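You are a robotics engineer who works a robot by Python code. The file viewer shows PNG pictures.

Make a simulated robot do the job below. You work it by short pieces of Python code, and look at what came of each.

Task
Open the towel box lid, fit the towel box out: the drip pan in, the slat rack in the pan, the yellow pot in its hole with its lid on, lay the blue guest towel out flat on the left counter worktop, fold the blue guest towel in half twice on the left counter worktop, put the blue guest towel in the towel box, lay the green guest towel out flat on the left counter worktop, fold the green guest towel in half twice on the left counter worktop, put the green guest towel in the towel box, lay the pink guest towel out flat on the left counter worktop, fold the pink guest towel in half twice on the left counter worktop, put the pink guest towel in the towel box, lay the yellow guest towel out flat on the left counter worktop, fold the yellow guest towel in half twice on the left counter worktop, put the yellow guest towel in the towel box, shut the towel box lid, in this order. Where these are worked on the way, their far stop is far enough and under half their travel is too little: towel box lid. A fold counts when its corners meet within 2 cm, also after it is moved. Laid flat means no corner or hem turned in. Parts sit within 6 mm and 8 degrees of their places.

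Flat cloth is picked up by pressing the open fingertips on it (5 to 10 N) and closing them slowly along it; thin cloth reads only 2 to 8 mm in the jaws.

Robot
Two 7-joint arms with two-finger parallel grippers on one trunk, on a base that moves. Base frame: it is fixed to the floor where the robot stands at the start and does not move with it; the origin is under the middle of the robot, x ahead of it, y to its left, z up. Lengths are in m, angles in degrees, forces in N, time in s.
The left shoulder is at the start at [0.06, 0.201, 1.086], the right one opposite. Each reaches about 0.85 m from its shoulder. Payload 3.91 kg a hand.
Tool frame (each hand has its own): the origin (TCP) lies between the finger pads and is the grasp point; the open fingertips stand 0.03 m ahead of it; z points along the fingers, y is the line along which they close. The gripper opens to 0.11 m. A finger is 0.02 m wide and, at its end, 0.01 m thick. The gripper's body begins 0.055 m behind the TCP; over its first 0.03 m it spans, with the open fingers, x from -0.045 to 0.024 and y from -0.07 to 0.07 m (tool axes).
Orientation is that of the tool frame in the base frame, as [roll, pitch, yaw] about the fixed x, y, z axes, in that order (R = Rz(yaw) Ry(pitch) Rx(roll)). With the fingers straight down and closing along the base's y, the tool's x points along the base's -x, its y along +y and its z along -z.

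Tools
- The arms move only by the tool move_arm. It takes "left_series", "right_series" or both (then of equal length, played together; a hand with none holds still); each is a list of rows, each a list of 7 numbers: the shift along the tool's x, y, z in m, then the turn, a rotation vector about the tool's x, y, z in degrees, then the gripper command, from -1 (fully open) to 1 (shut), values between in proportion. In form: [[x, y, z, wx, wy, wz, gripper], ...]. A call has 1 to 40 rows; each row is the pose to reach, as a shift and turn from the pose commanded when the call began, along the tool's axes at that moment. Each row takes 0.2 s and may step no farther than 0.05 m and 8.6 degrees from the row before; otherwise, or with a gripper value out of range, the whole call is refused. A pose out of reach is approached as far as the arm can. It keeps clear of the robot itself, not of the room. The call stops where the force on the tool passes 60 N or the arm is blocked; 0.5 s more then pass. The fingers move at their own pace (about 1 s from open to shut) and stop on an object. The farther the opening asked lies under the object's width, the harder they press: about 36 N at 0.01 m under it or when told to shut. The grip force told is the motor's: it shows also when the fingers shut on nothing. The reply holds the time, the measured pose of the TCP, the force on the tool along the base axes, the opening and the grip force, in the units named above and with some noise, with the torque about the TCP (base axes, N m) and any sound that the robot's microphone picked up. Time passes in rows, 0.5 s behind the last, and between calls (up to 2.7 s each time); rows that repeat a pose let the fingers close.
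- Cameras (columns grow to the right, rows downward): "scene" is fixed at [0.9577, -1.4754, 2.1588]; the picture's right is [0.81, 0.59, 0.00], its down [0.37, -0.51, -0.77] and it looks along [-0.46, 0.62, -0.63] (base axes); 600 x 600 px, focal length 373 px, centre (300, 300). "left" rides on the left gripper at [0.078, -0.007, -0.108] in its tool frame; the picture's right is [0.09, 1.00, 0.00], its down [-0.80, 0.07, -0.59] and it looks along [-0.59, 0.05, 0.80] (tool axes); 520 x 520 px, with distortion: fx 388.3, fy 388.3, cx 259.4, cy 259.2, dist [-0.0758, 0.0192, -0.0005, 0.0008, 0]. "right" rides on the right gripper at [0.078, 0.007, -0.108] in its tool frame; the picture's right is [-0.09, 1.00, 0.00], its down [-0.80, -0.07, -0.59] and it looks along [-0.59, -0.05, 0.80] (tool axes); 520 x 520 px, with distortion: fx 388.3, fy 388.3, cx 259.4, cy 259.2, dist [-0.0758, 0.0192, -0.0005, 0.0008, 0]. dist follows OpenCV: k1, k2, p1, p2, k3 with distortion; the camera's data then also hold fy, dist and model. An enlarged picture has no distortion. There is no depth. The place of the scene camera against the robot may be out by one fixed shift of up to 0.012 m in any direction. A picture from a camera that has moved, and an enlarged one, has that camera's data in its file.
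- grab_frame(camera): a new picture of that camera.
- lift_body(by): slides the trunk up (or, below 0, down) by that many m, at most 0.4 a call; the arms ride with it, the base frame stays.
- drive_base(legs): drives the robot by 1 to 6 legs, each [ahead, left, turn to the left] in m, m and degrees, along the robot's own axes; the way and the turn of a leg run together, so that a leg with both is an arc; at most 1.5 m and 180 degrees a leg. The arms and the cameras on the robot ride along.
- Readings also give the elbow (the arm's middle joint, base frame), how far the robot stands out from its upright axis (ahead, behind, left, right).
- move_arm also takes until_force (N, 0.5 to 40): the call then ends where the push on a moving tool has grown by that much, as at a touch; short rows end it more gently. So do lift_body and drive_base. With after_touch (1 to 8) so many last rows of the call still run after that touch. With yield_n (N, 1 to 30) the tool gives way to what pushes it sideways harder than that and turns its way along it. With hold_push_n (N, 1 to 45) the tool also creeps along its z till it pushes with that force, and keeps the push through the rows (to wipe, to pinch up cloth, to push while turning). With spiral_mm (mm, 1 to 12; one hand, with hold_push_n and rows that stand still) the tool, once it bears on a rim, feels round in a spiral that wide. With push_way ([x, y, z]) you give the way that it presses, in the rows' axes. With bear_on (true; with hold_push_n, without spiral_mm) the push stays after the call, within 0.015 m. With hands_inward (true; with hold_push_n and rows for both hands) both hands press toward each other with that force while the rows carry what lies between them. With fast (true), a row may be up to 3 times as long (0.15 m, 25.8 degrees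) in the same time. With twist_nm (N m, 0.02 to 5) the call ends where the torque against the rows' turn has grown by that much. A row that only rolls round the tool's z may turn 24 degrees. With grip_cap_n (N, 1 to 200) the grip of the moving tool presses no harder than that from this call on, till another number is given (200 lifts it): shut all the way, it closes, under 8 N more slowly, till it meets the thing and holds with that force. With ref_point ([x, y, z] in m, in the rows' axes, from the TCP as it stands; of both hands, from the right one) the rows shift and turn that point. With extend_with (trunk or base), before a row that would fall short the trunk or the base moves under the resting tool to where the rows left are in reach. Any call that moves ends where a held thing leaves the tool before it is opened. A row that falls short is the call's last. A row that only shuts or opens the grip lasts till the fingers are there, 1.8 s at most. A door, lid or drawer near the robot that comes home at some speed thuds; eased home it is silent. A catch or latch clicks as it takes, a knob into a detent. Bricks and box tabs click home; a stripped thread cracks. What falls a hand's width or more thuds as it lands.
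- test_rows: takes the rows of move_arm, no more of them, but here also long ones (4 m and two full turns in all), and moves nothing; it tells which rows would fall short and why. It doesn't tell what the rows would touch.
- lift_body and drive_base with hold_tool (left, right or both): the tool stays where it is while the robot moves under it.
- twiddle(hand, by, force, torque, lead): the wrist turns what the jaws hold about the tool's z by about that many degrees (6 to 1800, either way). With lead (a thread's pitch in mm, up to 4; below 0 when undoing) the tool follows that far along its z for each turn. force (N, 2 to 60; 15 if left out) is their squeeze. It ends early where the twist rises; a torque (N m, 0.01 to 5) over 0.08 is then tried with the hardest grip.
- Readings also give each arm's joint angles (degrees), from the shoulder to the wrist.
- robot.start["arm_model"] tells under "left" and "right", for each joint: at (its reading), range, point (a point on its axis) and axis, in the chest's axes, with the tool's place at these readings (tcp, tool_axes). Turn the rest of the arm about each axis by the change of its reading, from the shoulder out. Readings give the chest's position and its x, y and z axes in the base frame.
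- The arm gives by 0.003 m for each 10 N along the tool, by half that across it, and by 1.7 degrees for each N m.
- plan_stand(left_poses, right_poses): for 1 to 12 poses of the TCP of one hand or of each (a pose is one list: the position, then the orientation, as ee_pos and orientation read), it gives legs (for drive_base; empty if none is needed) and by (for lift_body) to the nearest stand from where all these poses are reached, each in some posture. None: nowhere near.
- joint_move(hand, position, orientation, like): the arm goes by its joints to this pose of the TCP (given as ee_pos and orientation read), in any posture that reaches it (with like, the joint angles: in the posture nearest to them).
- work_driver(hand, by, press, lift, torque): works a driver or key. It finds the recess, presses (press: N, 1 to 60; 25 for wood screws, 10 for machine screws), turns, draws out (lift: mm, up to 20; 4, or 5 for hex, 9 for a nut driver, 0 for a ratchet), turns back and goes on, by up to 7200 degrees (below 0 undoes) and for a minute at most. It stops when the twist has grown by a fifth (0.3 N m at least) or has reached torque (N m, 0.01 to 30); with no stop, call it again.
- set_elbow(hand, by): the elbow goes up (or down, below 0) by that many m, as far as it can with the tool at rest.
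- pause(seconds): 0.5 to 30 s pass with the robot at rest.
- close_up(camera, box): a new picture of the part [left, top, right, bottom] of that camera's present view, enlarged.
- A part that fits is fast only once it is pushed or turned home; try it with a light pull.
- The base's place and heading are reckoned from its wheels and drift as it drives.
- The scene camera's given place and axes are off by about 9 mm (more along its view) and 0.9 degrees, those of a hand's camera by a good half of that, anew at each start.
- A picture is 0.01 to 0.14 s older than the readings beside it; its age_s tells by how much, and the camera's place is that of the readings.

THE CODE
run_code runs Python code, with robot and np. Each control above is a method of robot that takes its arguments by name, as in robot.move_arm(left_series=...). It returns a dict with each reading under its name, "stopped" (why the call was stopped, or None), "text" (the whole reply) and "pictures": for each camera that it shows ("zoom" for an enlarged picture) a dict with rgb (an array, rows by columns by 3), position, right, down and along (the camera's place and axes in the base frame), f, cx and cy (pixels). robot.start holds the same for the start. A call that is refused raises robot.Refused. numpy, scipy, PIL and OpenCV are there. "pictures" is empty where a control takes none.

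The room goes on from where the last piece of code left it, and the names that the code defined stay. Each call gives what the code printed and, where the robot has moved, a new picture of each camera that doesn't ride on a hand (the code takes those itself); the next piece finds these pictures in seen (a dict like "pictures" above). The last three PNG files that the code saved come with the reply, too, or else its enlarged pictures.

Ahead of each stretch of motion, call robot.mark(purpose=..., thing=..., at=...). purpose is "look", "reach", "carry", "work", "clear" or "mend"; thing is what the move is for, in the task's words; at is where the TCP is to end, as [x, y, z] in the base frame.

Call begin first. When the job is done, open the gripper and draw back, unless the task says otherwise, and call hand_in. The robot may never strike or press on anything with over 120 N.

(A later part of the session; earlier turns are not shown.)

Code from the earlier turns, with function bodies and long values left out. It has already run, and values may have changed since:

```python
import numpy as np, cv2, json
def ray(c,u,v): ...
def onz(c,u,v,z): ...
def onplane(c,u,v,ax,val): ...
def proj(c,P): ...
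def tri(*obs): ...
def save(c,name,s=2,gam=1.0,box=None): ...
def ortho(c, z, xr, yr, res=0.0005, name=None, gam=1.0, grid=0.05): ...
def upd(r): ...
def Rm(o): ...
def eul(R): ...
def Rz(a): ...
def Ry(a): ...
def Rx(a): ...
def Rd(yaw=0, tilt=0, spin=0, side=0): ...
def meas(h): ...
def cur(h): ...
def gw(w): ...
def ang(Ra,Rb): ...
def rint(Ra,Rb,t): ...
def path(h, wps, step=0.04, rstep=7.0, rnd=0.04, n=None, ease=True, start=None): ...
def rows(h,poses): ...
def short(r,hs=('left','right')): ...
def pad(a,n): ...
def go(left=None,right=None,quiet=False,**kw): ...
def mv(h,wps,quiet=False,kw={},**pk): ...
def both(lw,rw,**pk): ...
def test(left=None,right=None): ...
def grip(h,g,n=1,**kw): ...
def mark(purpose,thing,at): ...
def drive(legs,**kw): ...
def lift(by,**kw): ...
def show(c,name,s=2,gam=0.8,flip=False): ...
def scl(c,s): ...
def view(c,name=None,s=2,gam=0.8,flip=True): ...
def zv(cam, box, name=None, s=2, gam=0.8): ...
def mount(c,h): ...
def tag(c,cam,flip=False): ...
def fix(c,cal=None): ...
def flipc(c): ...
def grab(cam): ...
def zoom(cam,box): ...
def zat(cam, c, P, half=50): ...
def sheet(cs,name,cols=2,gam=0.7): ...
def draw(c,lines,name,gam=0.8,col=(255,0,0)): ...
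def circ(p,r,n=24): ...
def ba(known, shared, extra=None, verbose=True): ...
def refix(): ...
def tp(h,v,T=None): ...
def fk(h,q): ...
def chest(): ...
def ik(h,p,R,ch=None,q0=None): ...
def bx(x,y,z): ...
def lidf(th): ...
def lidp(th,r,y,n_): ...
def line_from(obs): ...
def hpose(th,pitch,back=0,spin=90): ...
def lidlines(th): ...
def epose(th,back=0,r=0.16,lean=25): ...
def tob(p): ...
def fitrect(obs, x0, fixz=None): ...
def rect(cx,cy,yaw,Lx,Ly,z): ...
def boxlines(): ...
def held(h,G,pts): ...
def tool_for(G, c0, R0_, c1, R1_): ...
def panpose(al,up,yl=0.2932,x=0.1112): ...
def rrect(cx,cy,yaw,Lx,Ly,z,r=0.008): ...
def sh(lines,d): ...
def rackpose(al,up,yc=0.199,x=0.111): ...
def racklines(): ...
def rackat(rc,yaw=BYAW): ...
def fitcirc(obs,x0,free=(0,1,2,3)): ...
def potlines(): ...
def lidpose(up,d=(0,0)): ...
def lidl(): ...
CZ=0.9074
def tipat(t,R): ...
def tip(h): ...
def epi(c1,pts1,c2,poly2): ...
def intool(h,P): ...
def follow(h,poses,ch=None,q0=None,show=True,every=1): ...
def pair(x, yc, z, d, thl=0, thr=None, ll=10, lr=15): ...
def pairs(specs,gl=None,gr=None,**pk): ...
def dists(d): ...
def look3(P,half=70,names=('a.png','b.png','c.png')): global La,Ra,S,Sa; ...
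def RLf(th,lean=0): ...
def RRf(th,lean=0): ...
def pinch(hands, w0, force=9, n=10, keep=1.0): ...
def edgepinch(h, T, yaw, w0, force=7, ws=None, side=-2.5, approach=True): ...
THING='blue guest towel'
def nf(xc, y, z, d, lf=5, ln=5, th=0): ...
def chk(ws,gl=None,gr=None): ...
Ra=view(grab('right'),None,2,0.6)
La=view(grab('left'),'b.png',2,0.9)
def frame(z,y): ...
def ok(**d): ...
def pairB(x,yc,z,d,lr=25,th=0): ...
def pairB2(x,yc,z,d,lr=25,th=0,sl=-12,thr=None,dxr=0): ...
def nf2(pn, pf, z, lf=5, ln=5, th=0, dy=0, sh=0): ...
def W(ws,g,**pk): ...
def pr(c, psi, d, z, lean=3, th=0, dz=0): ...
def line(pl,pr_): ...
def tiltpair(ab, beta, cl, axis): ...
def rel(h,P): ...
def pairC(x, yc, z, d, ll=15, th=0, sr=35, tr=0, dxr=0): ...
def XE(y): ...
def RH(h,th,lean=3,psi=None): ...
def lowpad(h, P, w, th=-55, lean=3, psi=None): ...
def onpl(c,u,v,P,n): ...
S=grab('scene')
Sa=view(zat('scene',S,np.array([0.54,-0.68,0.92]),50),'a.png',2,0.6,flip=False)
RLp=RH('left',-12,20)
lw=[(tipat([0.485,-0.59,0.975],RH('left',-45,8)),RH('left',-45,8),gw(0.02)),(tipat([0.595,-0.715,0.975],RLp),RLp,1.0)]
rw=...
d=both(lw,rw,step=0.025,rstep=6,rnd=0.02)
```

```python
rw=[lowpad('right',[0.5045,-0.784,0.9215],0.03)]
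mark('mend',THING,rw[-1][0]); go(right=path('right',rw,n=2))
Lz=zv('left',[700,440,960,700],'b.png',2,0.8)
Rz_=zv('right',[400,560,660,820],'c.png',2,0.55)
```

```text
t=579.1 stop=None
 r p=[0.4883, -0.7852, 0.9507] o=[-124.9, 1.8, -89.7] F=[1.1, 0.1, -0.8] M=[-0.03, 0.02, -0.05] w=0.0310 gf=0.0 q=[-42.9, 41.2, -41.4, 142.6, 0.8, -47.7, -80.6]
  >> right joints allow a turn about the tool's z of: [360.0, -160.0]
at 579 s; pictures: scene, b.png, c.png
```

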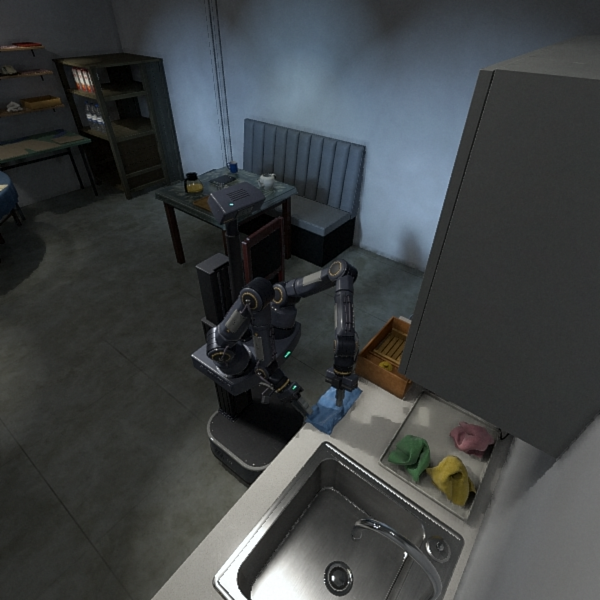

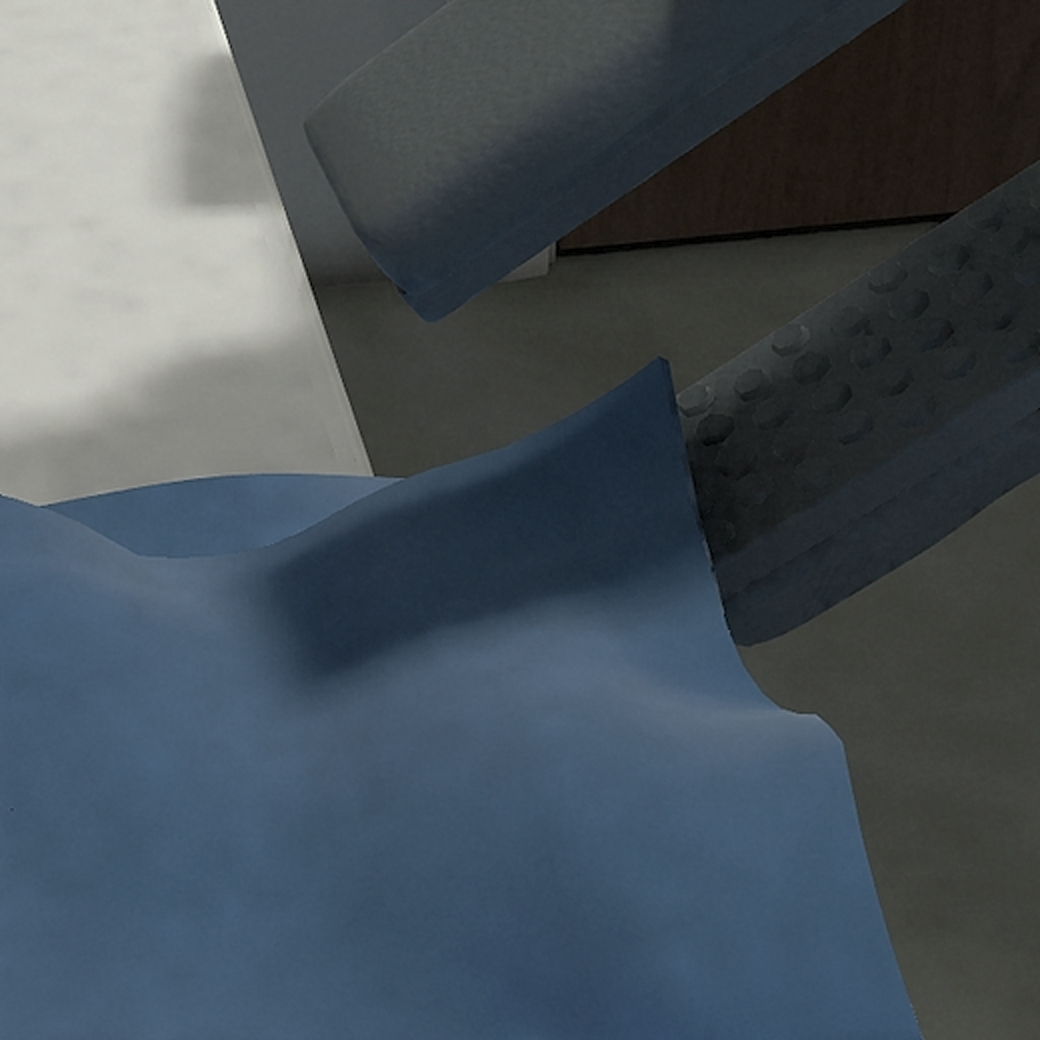

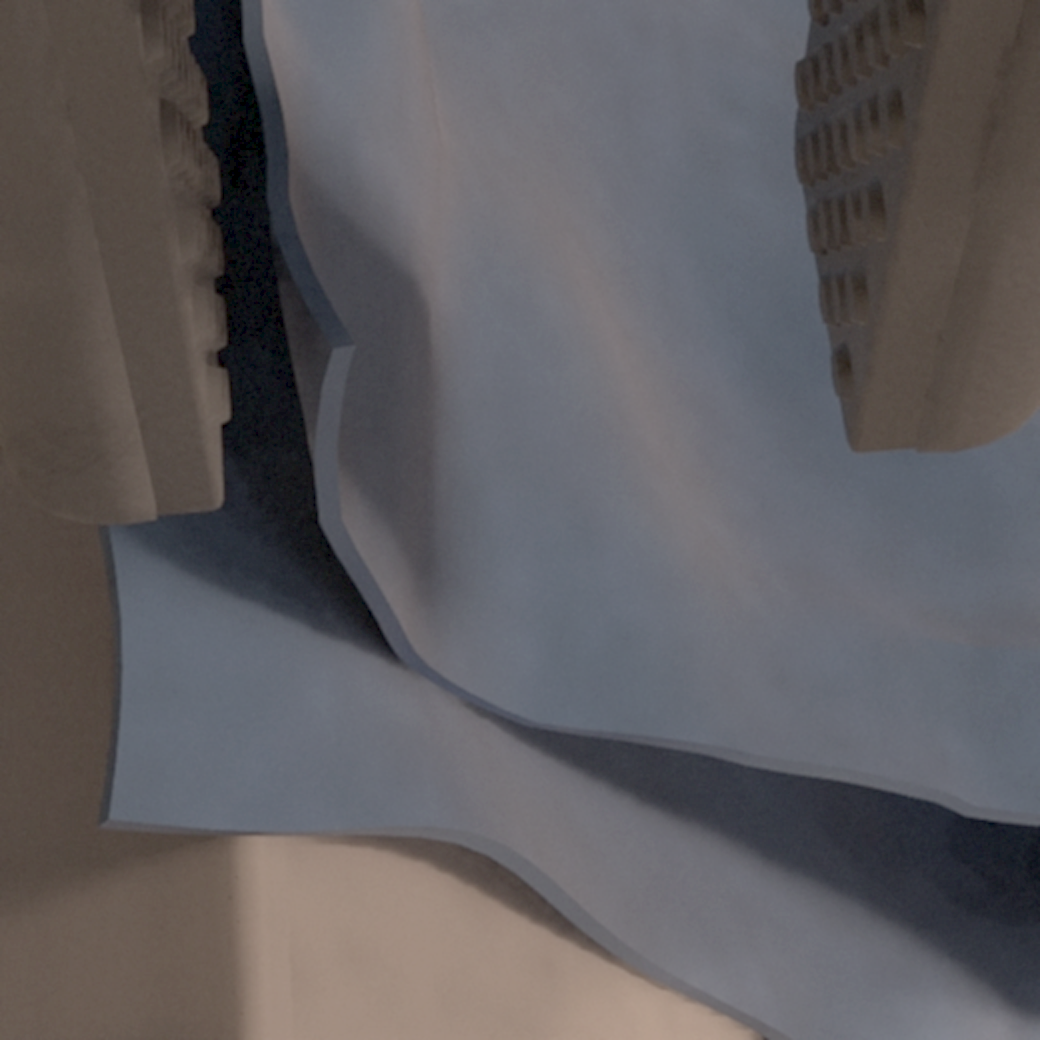

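```python
P=np.array([0.516,-0.785,0.918])
rw=[lowpad('right',[0.510,-0.785,0.9185],0.03),lowpad('right',P,0.022),lowpad('right',P,0.010),lowpad('right',P,0.0)]
mark('mend',THING,rw[-1][0]); go(right=rw+[rw[-1]]*2)
La=view(grab('left'),None,2,0.9)
Lz=zv('left',[700,440,960,700],'b.png',2,0.8)
Rz_=zv('right',[400,560,760,920],'c.png',2,0.55)
S=grab('scene'); Sa=view(zat('scene',S,np.array([0.55,-0.76,0.91]),50),'a.png',2,0.6,flip=False)
```

```text
t=580.8 stop=None
 r p=[0.4913, -0.7859, 0.9351] o=[-125.0, 1.8, -89.7] F=[1.2, 0.3, -0.5] M=[-0.04, 0.07, -0.07] w=0.0018 gf=35.9 q=[-40.1, 45.2, -39.8, 141.7, 0.1, -50.8, -79.1]
  >> right joints allow a turn about the tool's z of: [360.0, -150.0]
at 581 s; pictures: scene, b.png, c.png, a.png
```

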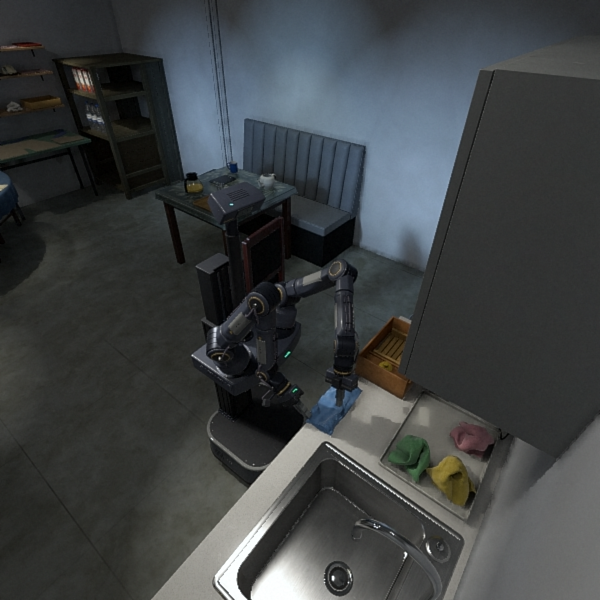

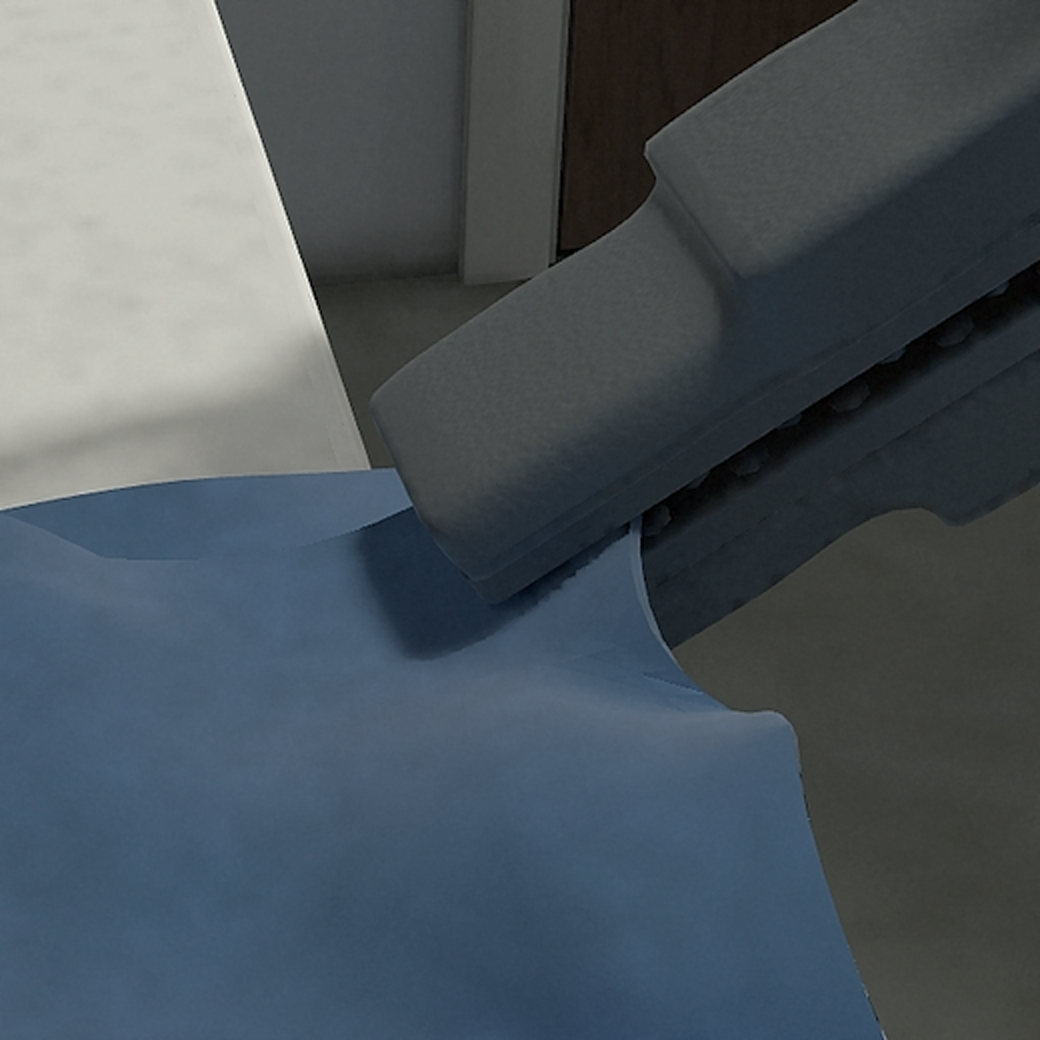

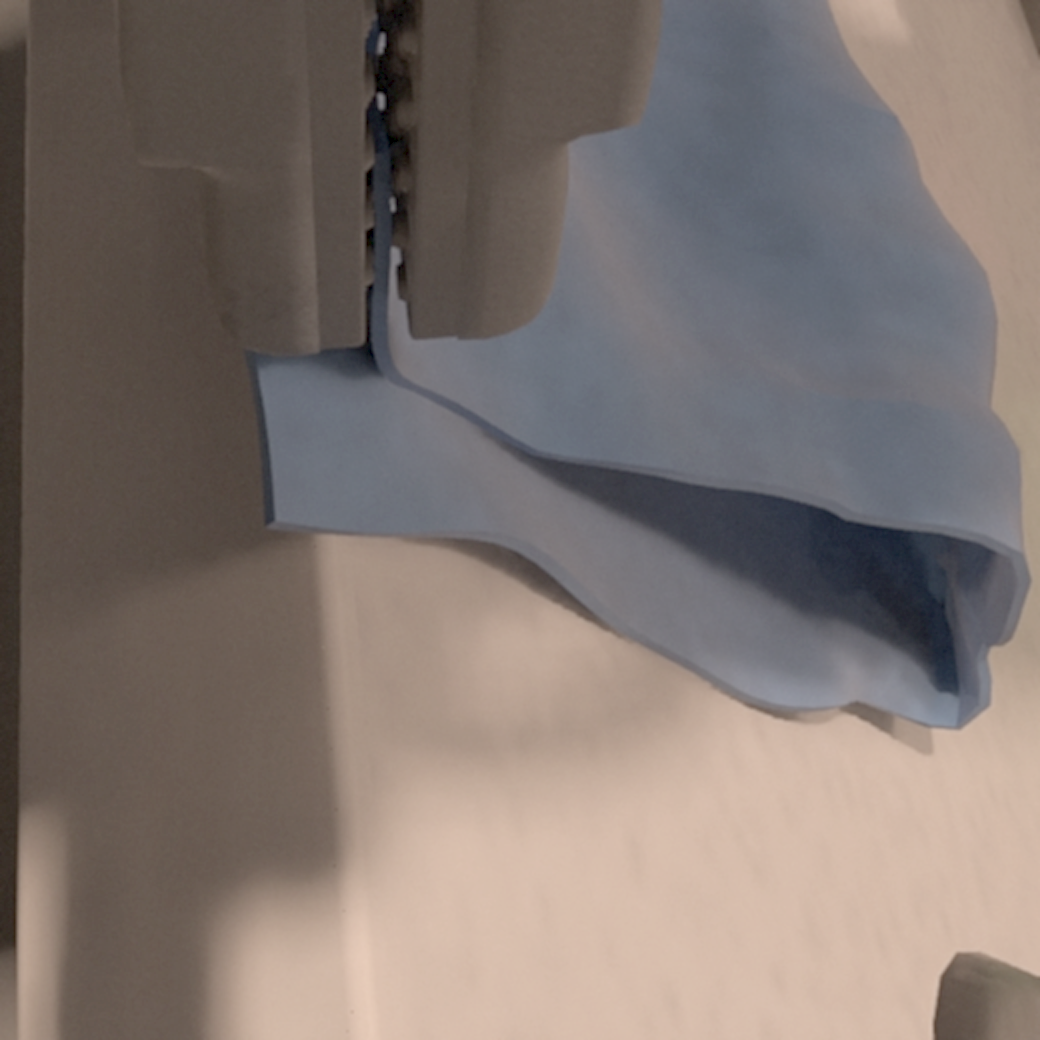

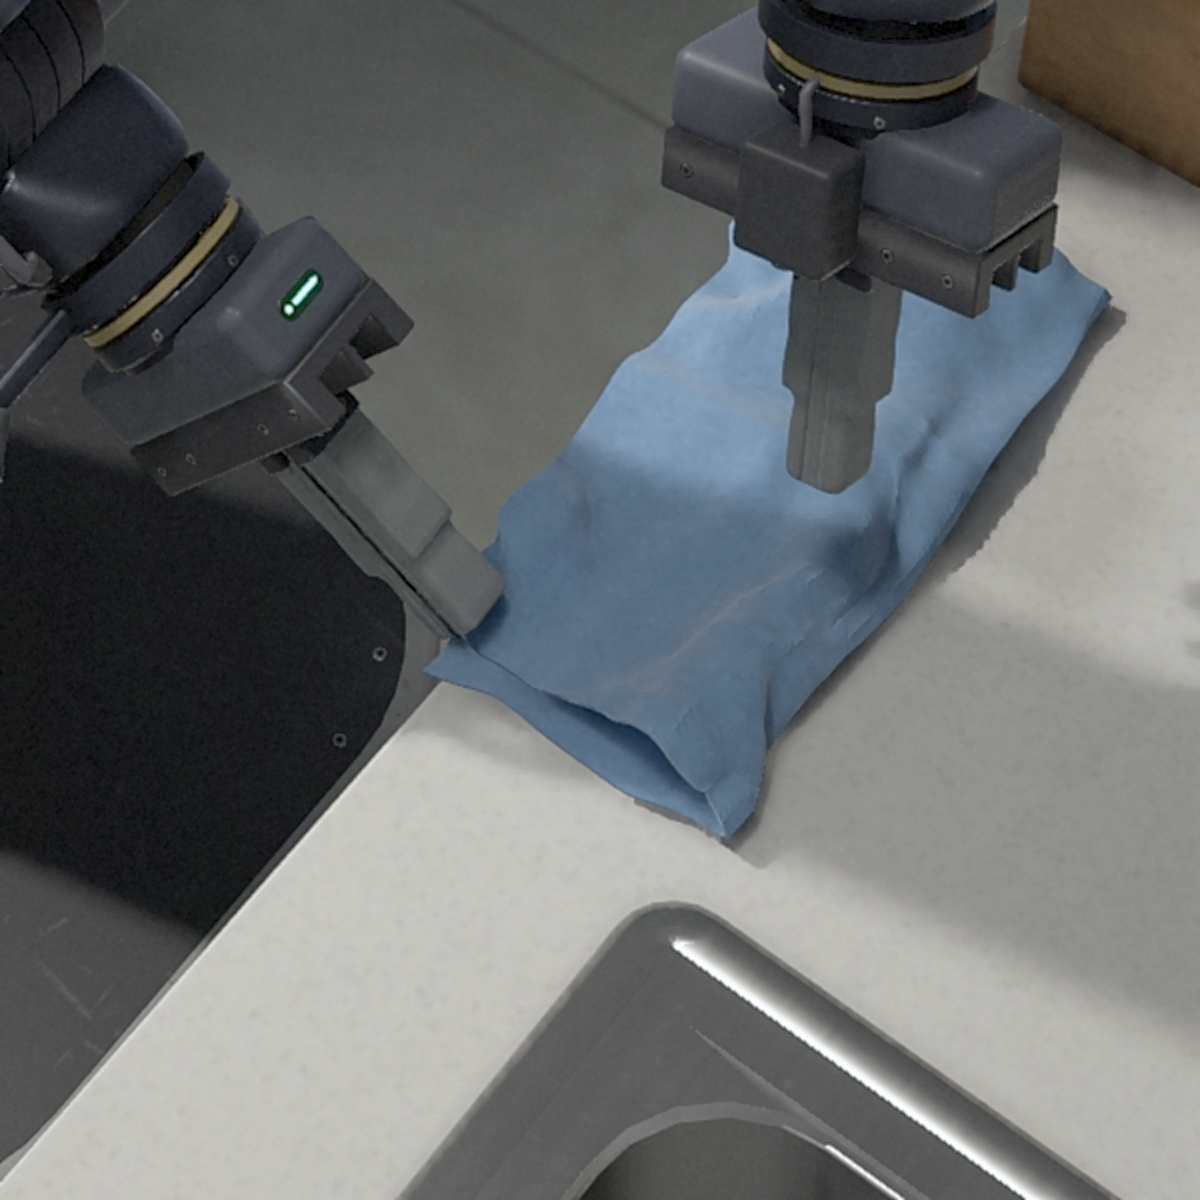

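```python
for uv in [(270,525),(500,540),(620,635),(790,712),(860,705),(965,725)]:
    print(uv,onz(Rz_,*uv,CZ+0.003),onz(Rz_,*uv,CZ+0.008))
for uv in [(422,671),(490,692),(620,785),(727,838)]:
    print(uv,onz(Sa,*uv,CZ+0.003))
print(tri((Rz_,965,725),(Sa,727,838)),tri((Rz_,1025,570),(Sa,655,740)),tri((Rz_,540,455),(Sa,535,688)))
R=RH('left',-3,2)
print(ik('left',tipat([0.595,-0.812,0.912],R),R)[:2])
```

```text
(270, 525) [ 0.5099 -0.8066  0.9104] [ 0.5028 -0.81    0.9154]
(500, 540) [ 0.5413 -0.7997  0.9104] [ 0.5322 -0.8036  0.9154]
(620, 635) [ 0.5592 -0.8034  0.9104] [ 0.5491 -0.8071  0.9154]
(790, 712) [ 0.5917 -0.8037  0.9104] [ 0.5795 -0.8074  0.9154]
(860, 705) [ 0.61   -0.7996  0.9104] [ 0.5968 -0.8035  0.9154]
(965, 725) [ 0.6403 -0.796   0.9104] [ 0.6252 -0.8001  0.9154]
(422, 671) [ 0.5174 -0.8145  0.9104]
(490, 692) [ 0.5387 -0.8079  0.9104]
(620, 785) [ 0.5889 -0.8104  0.9104]
(727, 838) [ 0.6248 -0.8059  0.9104]
(array([ 0.6249, -0.8035,  0.9138]), [0.0037, 0.0037]) (array([ 0.595 , -0.7999,  0.9334]), [0.0034, 0.0034]) (array([ 0.548 , -0.7943,  0.9102]), [0.0035, 0.0035])
(array([-30.2192,  78.9014,  25.2016,  41.2503, -42.2928,  75.9862, -37.3705]), 0.005920702640151413)
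at 581 s; pictures: none, as the robot has not moved
```

```python
R=RH('left',0,4)
lw=[(tipat([0.596,-0.805,0.965],R),R,1.0),(tipat([0.594,-0.818,0.925],R),R,1.0),(tipat([0.592,-0.8105,0.917],R),R,1.0)]
p=path('left',lw,step=0.025,rnd=0.02)
if ok(left=p):
    mark('mend',THING,lw[-1][0]); go(left=p)
    go(left=path('left',[(tipat([0.592,-0.8105,CZ+0.002],R),R,1.0)],n=3),until_force=4)
    print(tip('left'))
    look3(np.array([0.55,-0.76,0.91]),50)
```

```text
every row is in reach
t=583.5 stop=None
 l p=[0.5932, -0.8085, 0.9476] o=[179.8, 3.8, 87.8] F=[-0.3, -0.2, 0.1] M=[0.03, -0.04, 0.02] w=0.0000 gf=25.3 q=[-29.4, 78.1, 25.3, 40.8, -38.9, 77.1, -39.2]
  >> left joints allow a turn about the tool's z of: [140.0, -230.0]
t=584.9 stop=stopped in row 3 (left hand): the force on the tool changed by as much as was asked; the commanded pose now lies on the row's line, as far along as the tool got
 l p=[0.5935, -0.8083, 0.9424] o=[179.9, 3.8, 87.8] F=[-0.4, -0.2, 0.8] M=[0.06, -0.07, 0.02] w=0.0000 gf=24.9 q=[-29.3, 78.6, 25.1, 40.9, -38.9, 76.6, -39.3]
  >> left joints allow a turn about the tool's z of: [140.0, -230.0] | stopped in row 3 (left hand): the force on the tool changed by as much as was asked; the commanded pose now lies on the row's line, as far along as the tool got
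[ 0.5935 -0.8103  0.9125]
at 585 s; pictures: scene, a.png, b.png, c.png
```

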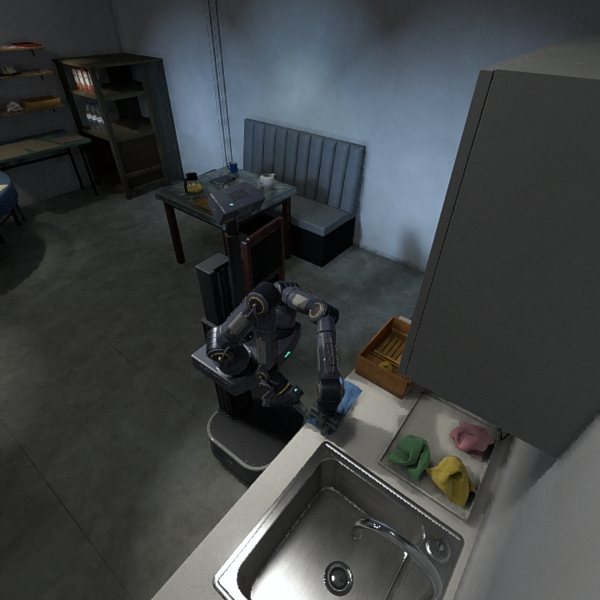

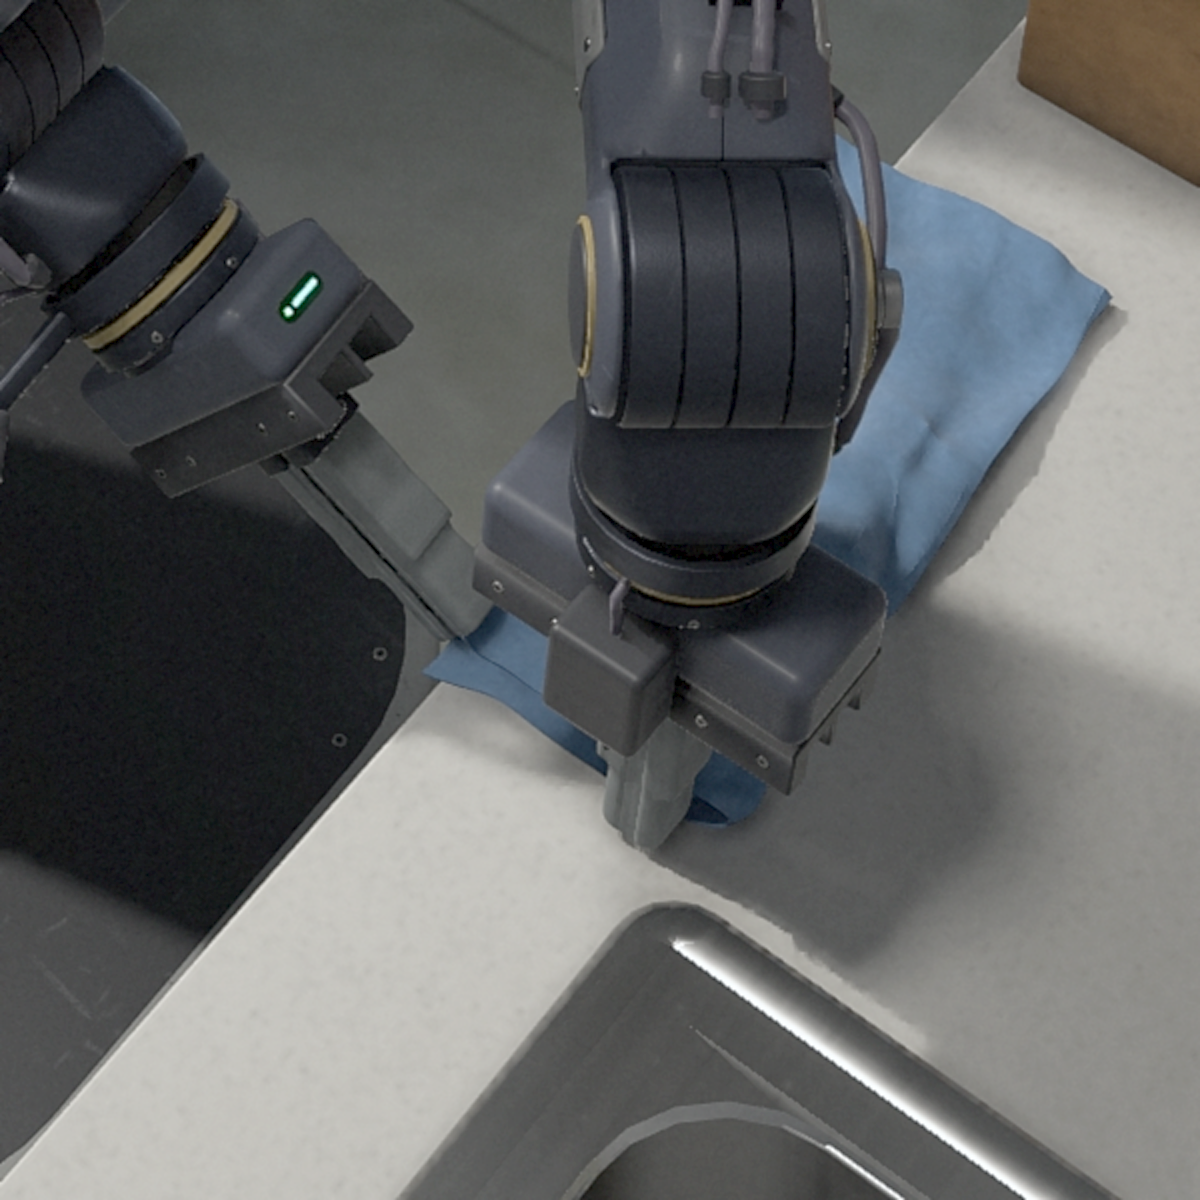

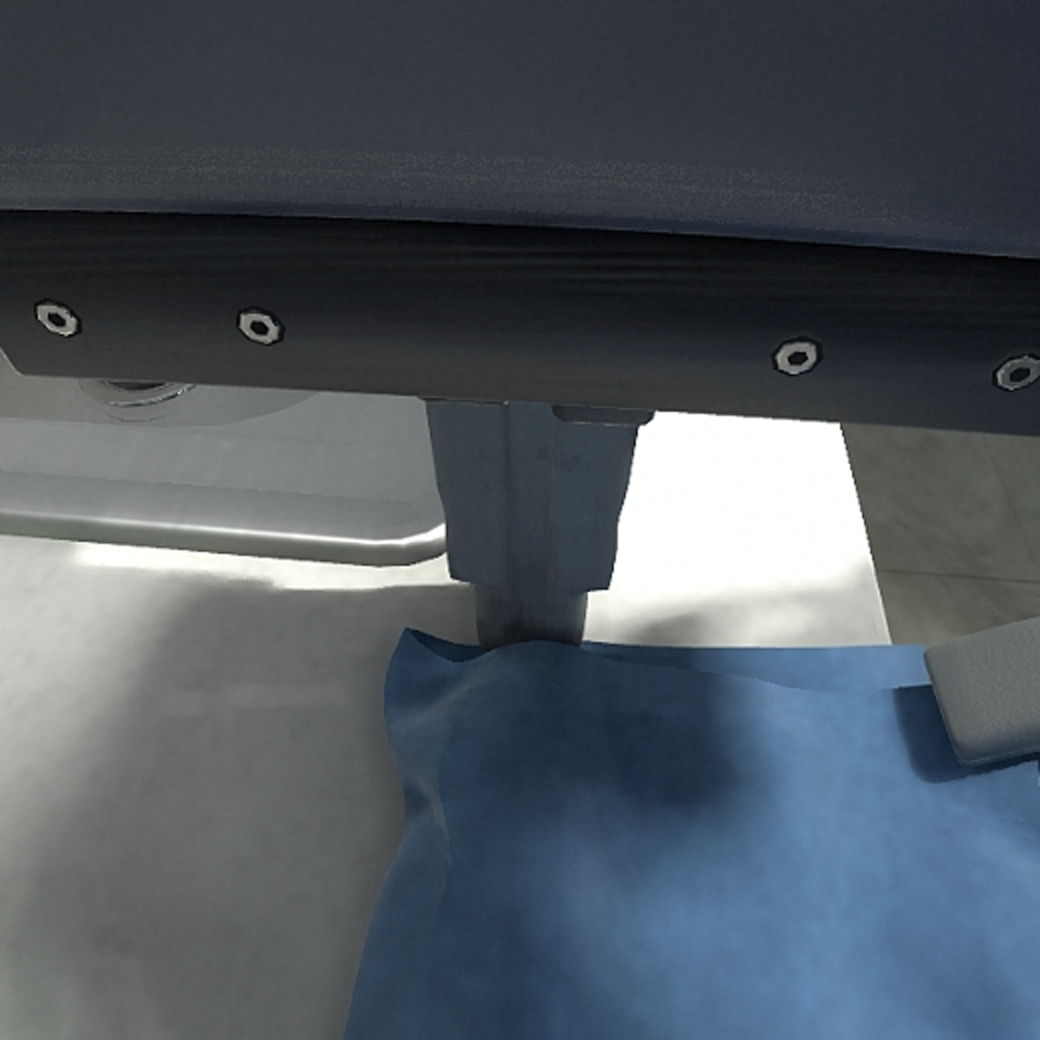

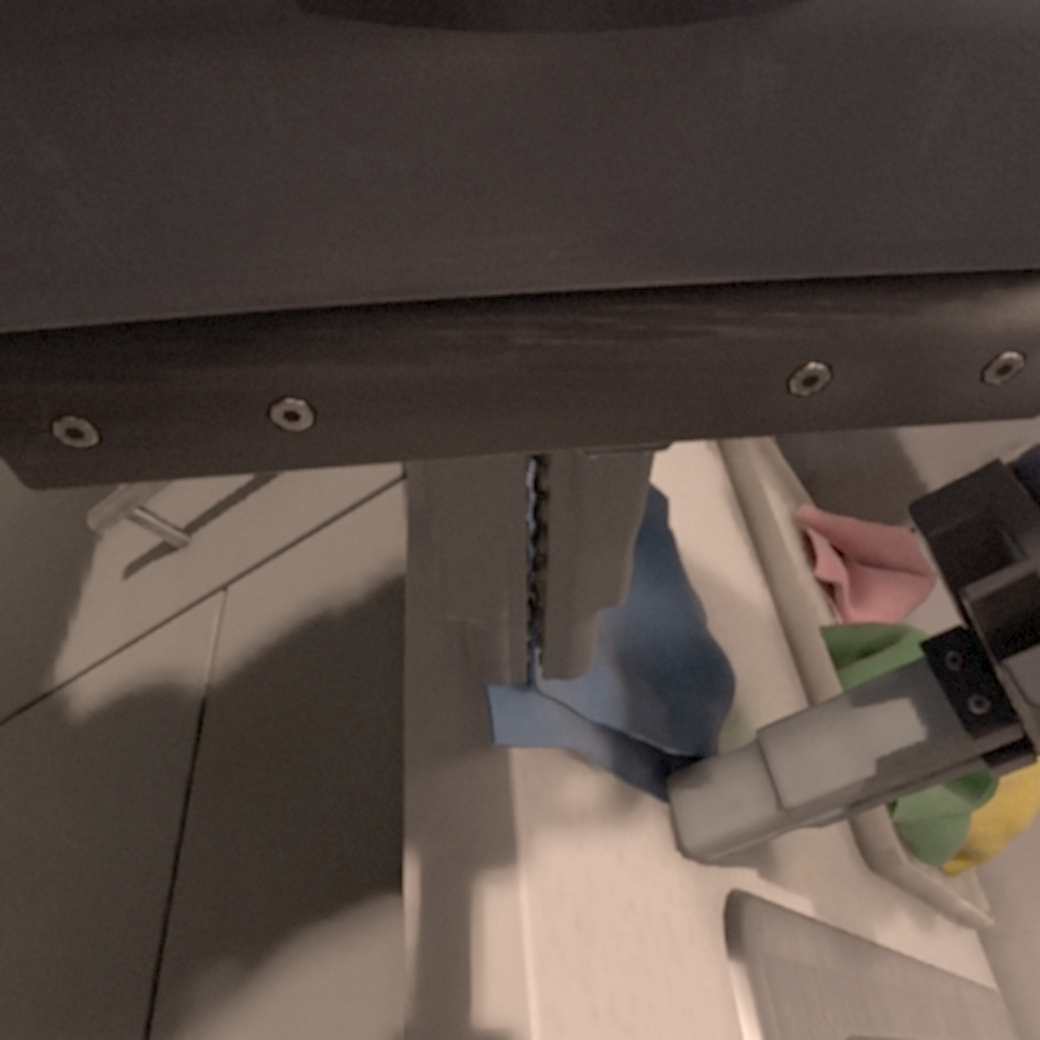

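```python
R=RH('left',0,4)
lp=[(tipat([0.5935,-0.8103,CZ+0.0028],R),R,1.0)]
rw=[lowpad('right',[0.519,-0.788,0.925],0),lowpad('right',[0.531,-0.803,0.925],0)]
rp=[cur('right')+(1.0,)]+path('right',rw,step=0.008,rnd=0.004)
d=dict(left=lp*len(rp),right=rp)
if ok(**d):
    mark('mend',THING,rw[-1][0]); go(**d)
    look3(np.array([0.55,-0.76,0.91]),50)
    Rz_=zv('right',[400,560,760,920],'c.png',2,0.55)
```

```text
every row is in reach
t=586.4 stop=None
 l p=[0.5938, -0.8084, 0.9421] o=[-179.8, 4.0, 87.8] F=[-0.8, 0.5, 5.3] M=[0.15, -0.09, 0.03] w=0.0000 gf=25.4 q=[-29.2, 78.8, 25.2, 40.4, -38.6, 76.8, -39.6]
 r p=[0.5062, -0.8041, 0.9426] o=[-125.0, 1.8, -89.7] F=[0.8, 0.0, -0.6] M=[-0.01, 0.04, -0.04] w=0.0018 gf=35.9 q=[-37.1, 42.1, -41.5, 139.2, -5.0, -47.4, -79.3]
  >> left joints allow a turn about the tool's z of: [140.0, -230.0] | right joints allow a turn about the tool's z of: [360.0, -120.0]
at 587 s; pictures: scene, a.png, b.png, c.png
```

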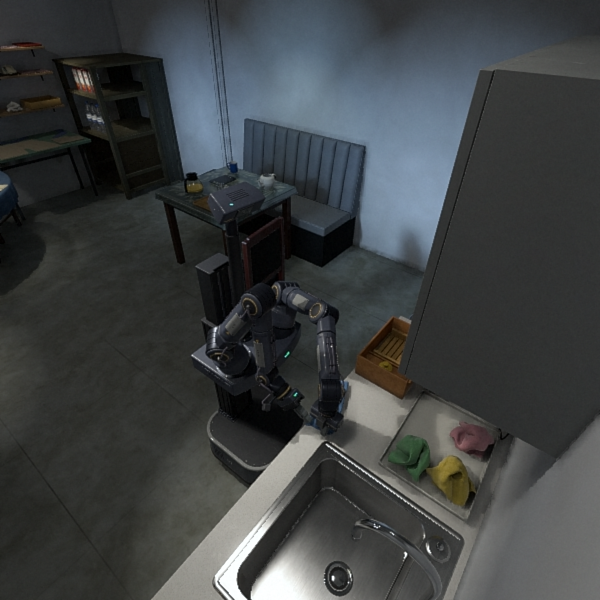

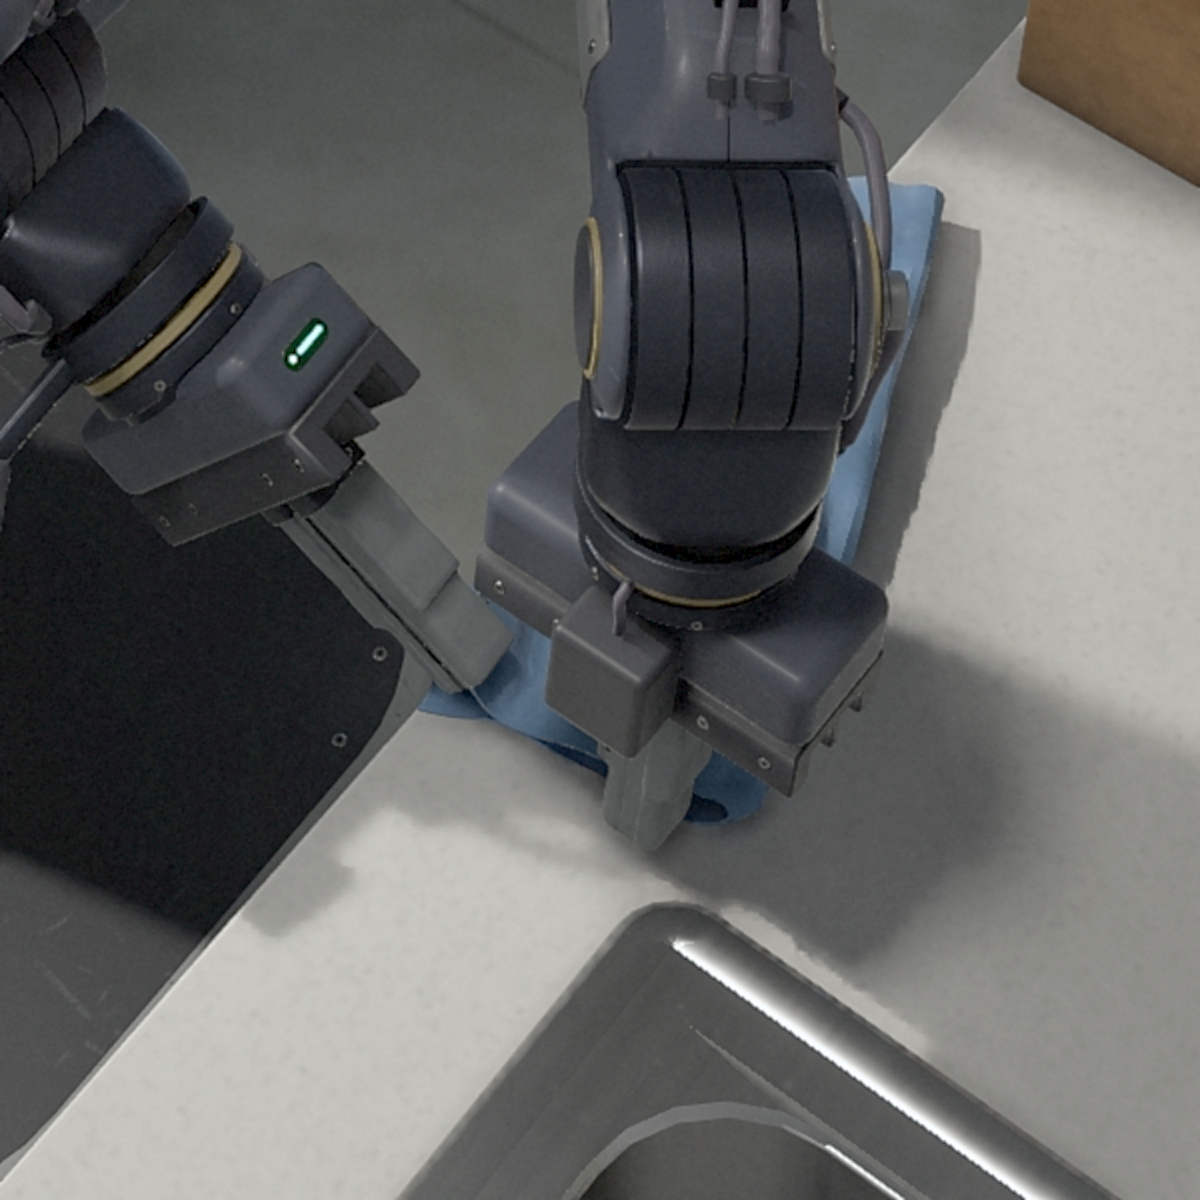

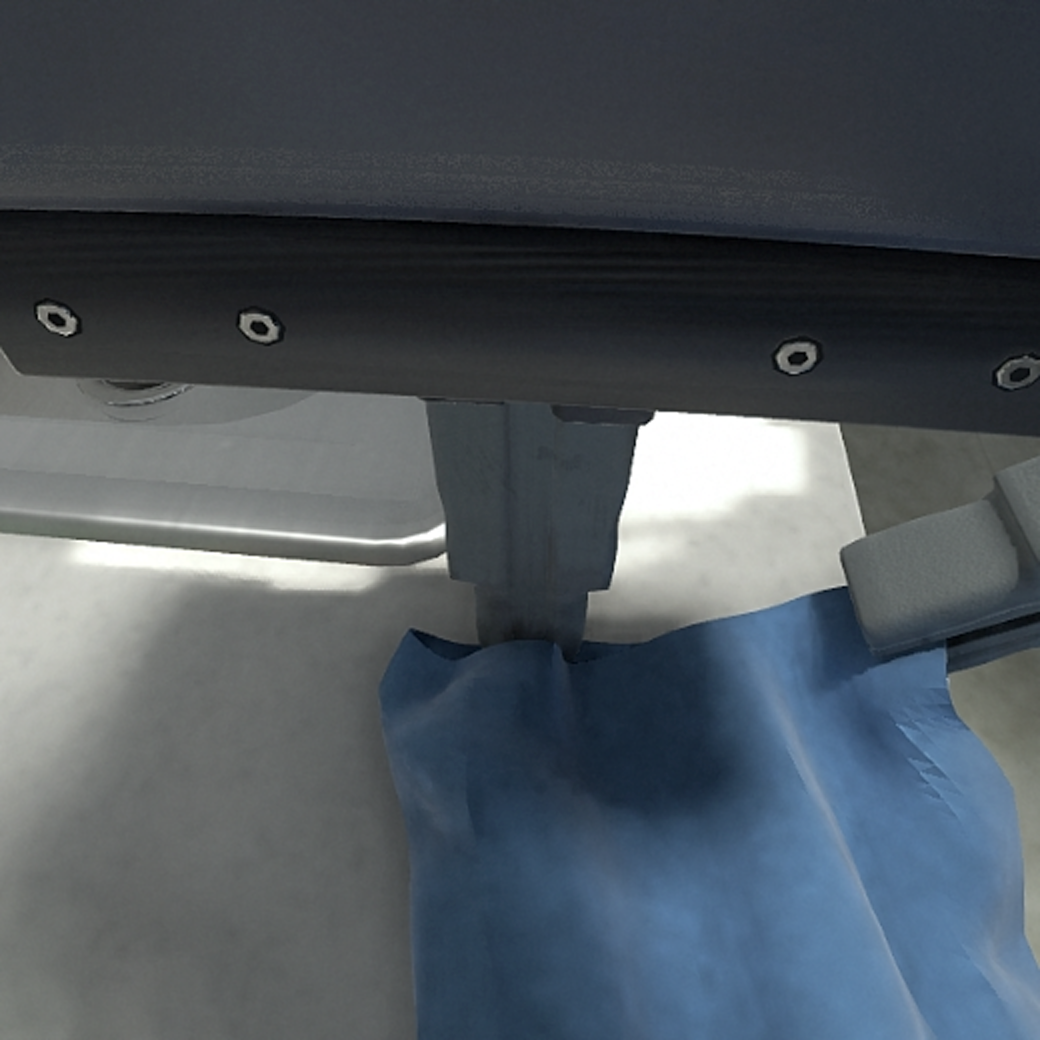

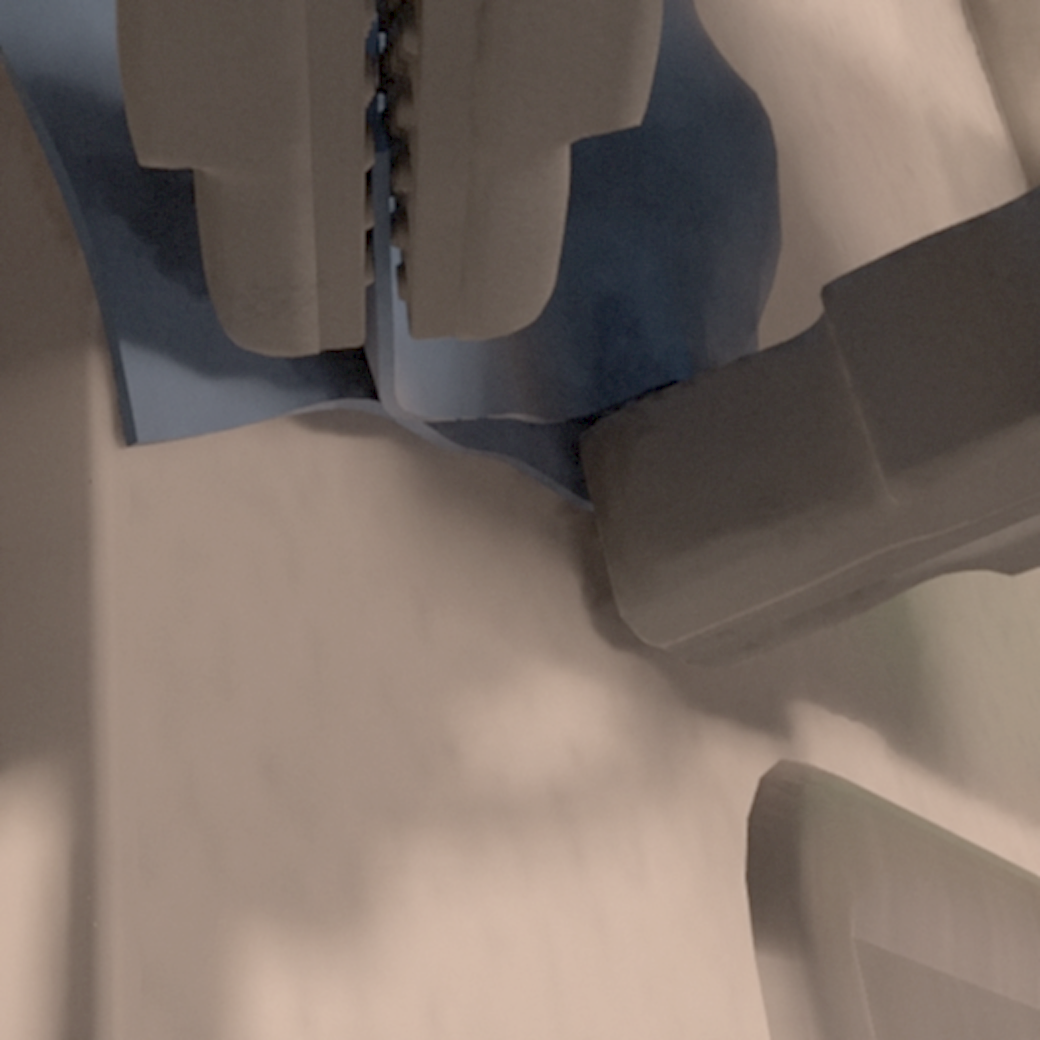

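```python
print(onz(Rz_,130,445,0.912),tri((Rz_,130,445),(Sa,417,710)))
print('F left',onz(Sa,943,195,0.92),onz(Sa,943,195,0.93))
Ra=view(grab('right'),'c.png',2,0.6)
Sb=view(zat('scene',S,np.array([0.52,-0.66,0.91]),60),'a.png',2,0.6,flip=False)
Lz=zv('left',[340,540,1040,1040],'b.png',2,0.8)
```

```text
[ 0.5175 -0.819   0.912 ] (array([ 0.5218, -0.8203,  0.907 ]), [0.004, 0.004])
F left [ 0.5574 -0.5644  0.92  ] [ 0.5607 -0.5718  0.93  ]
at 587 s; pictures: c.png, a.png, b.png
```

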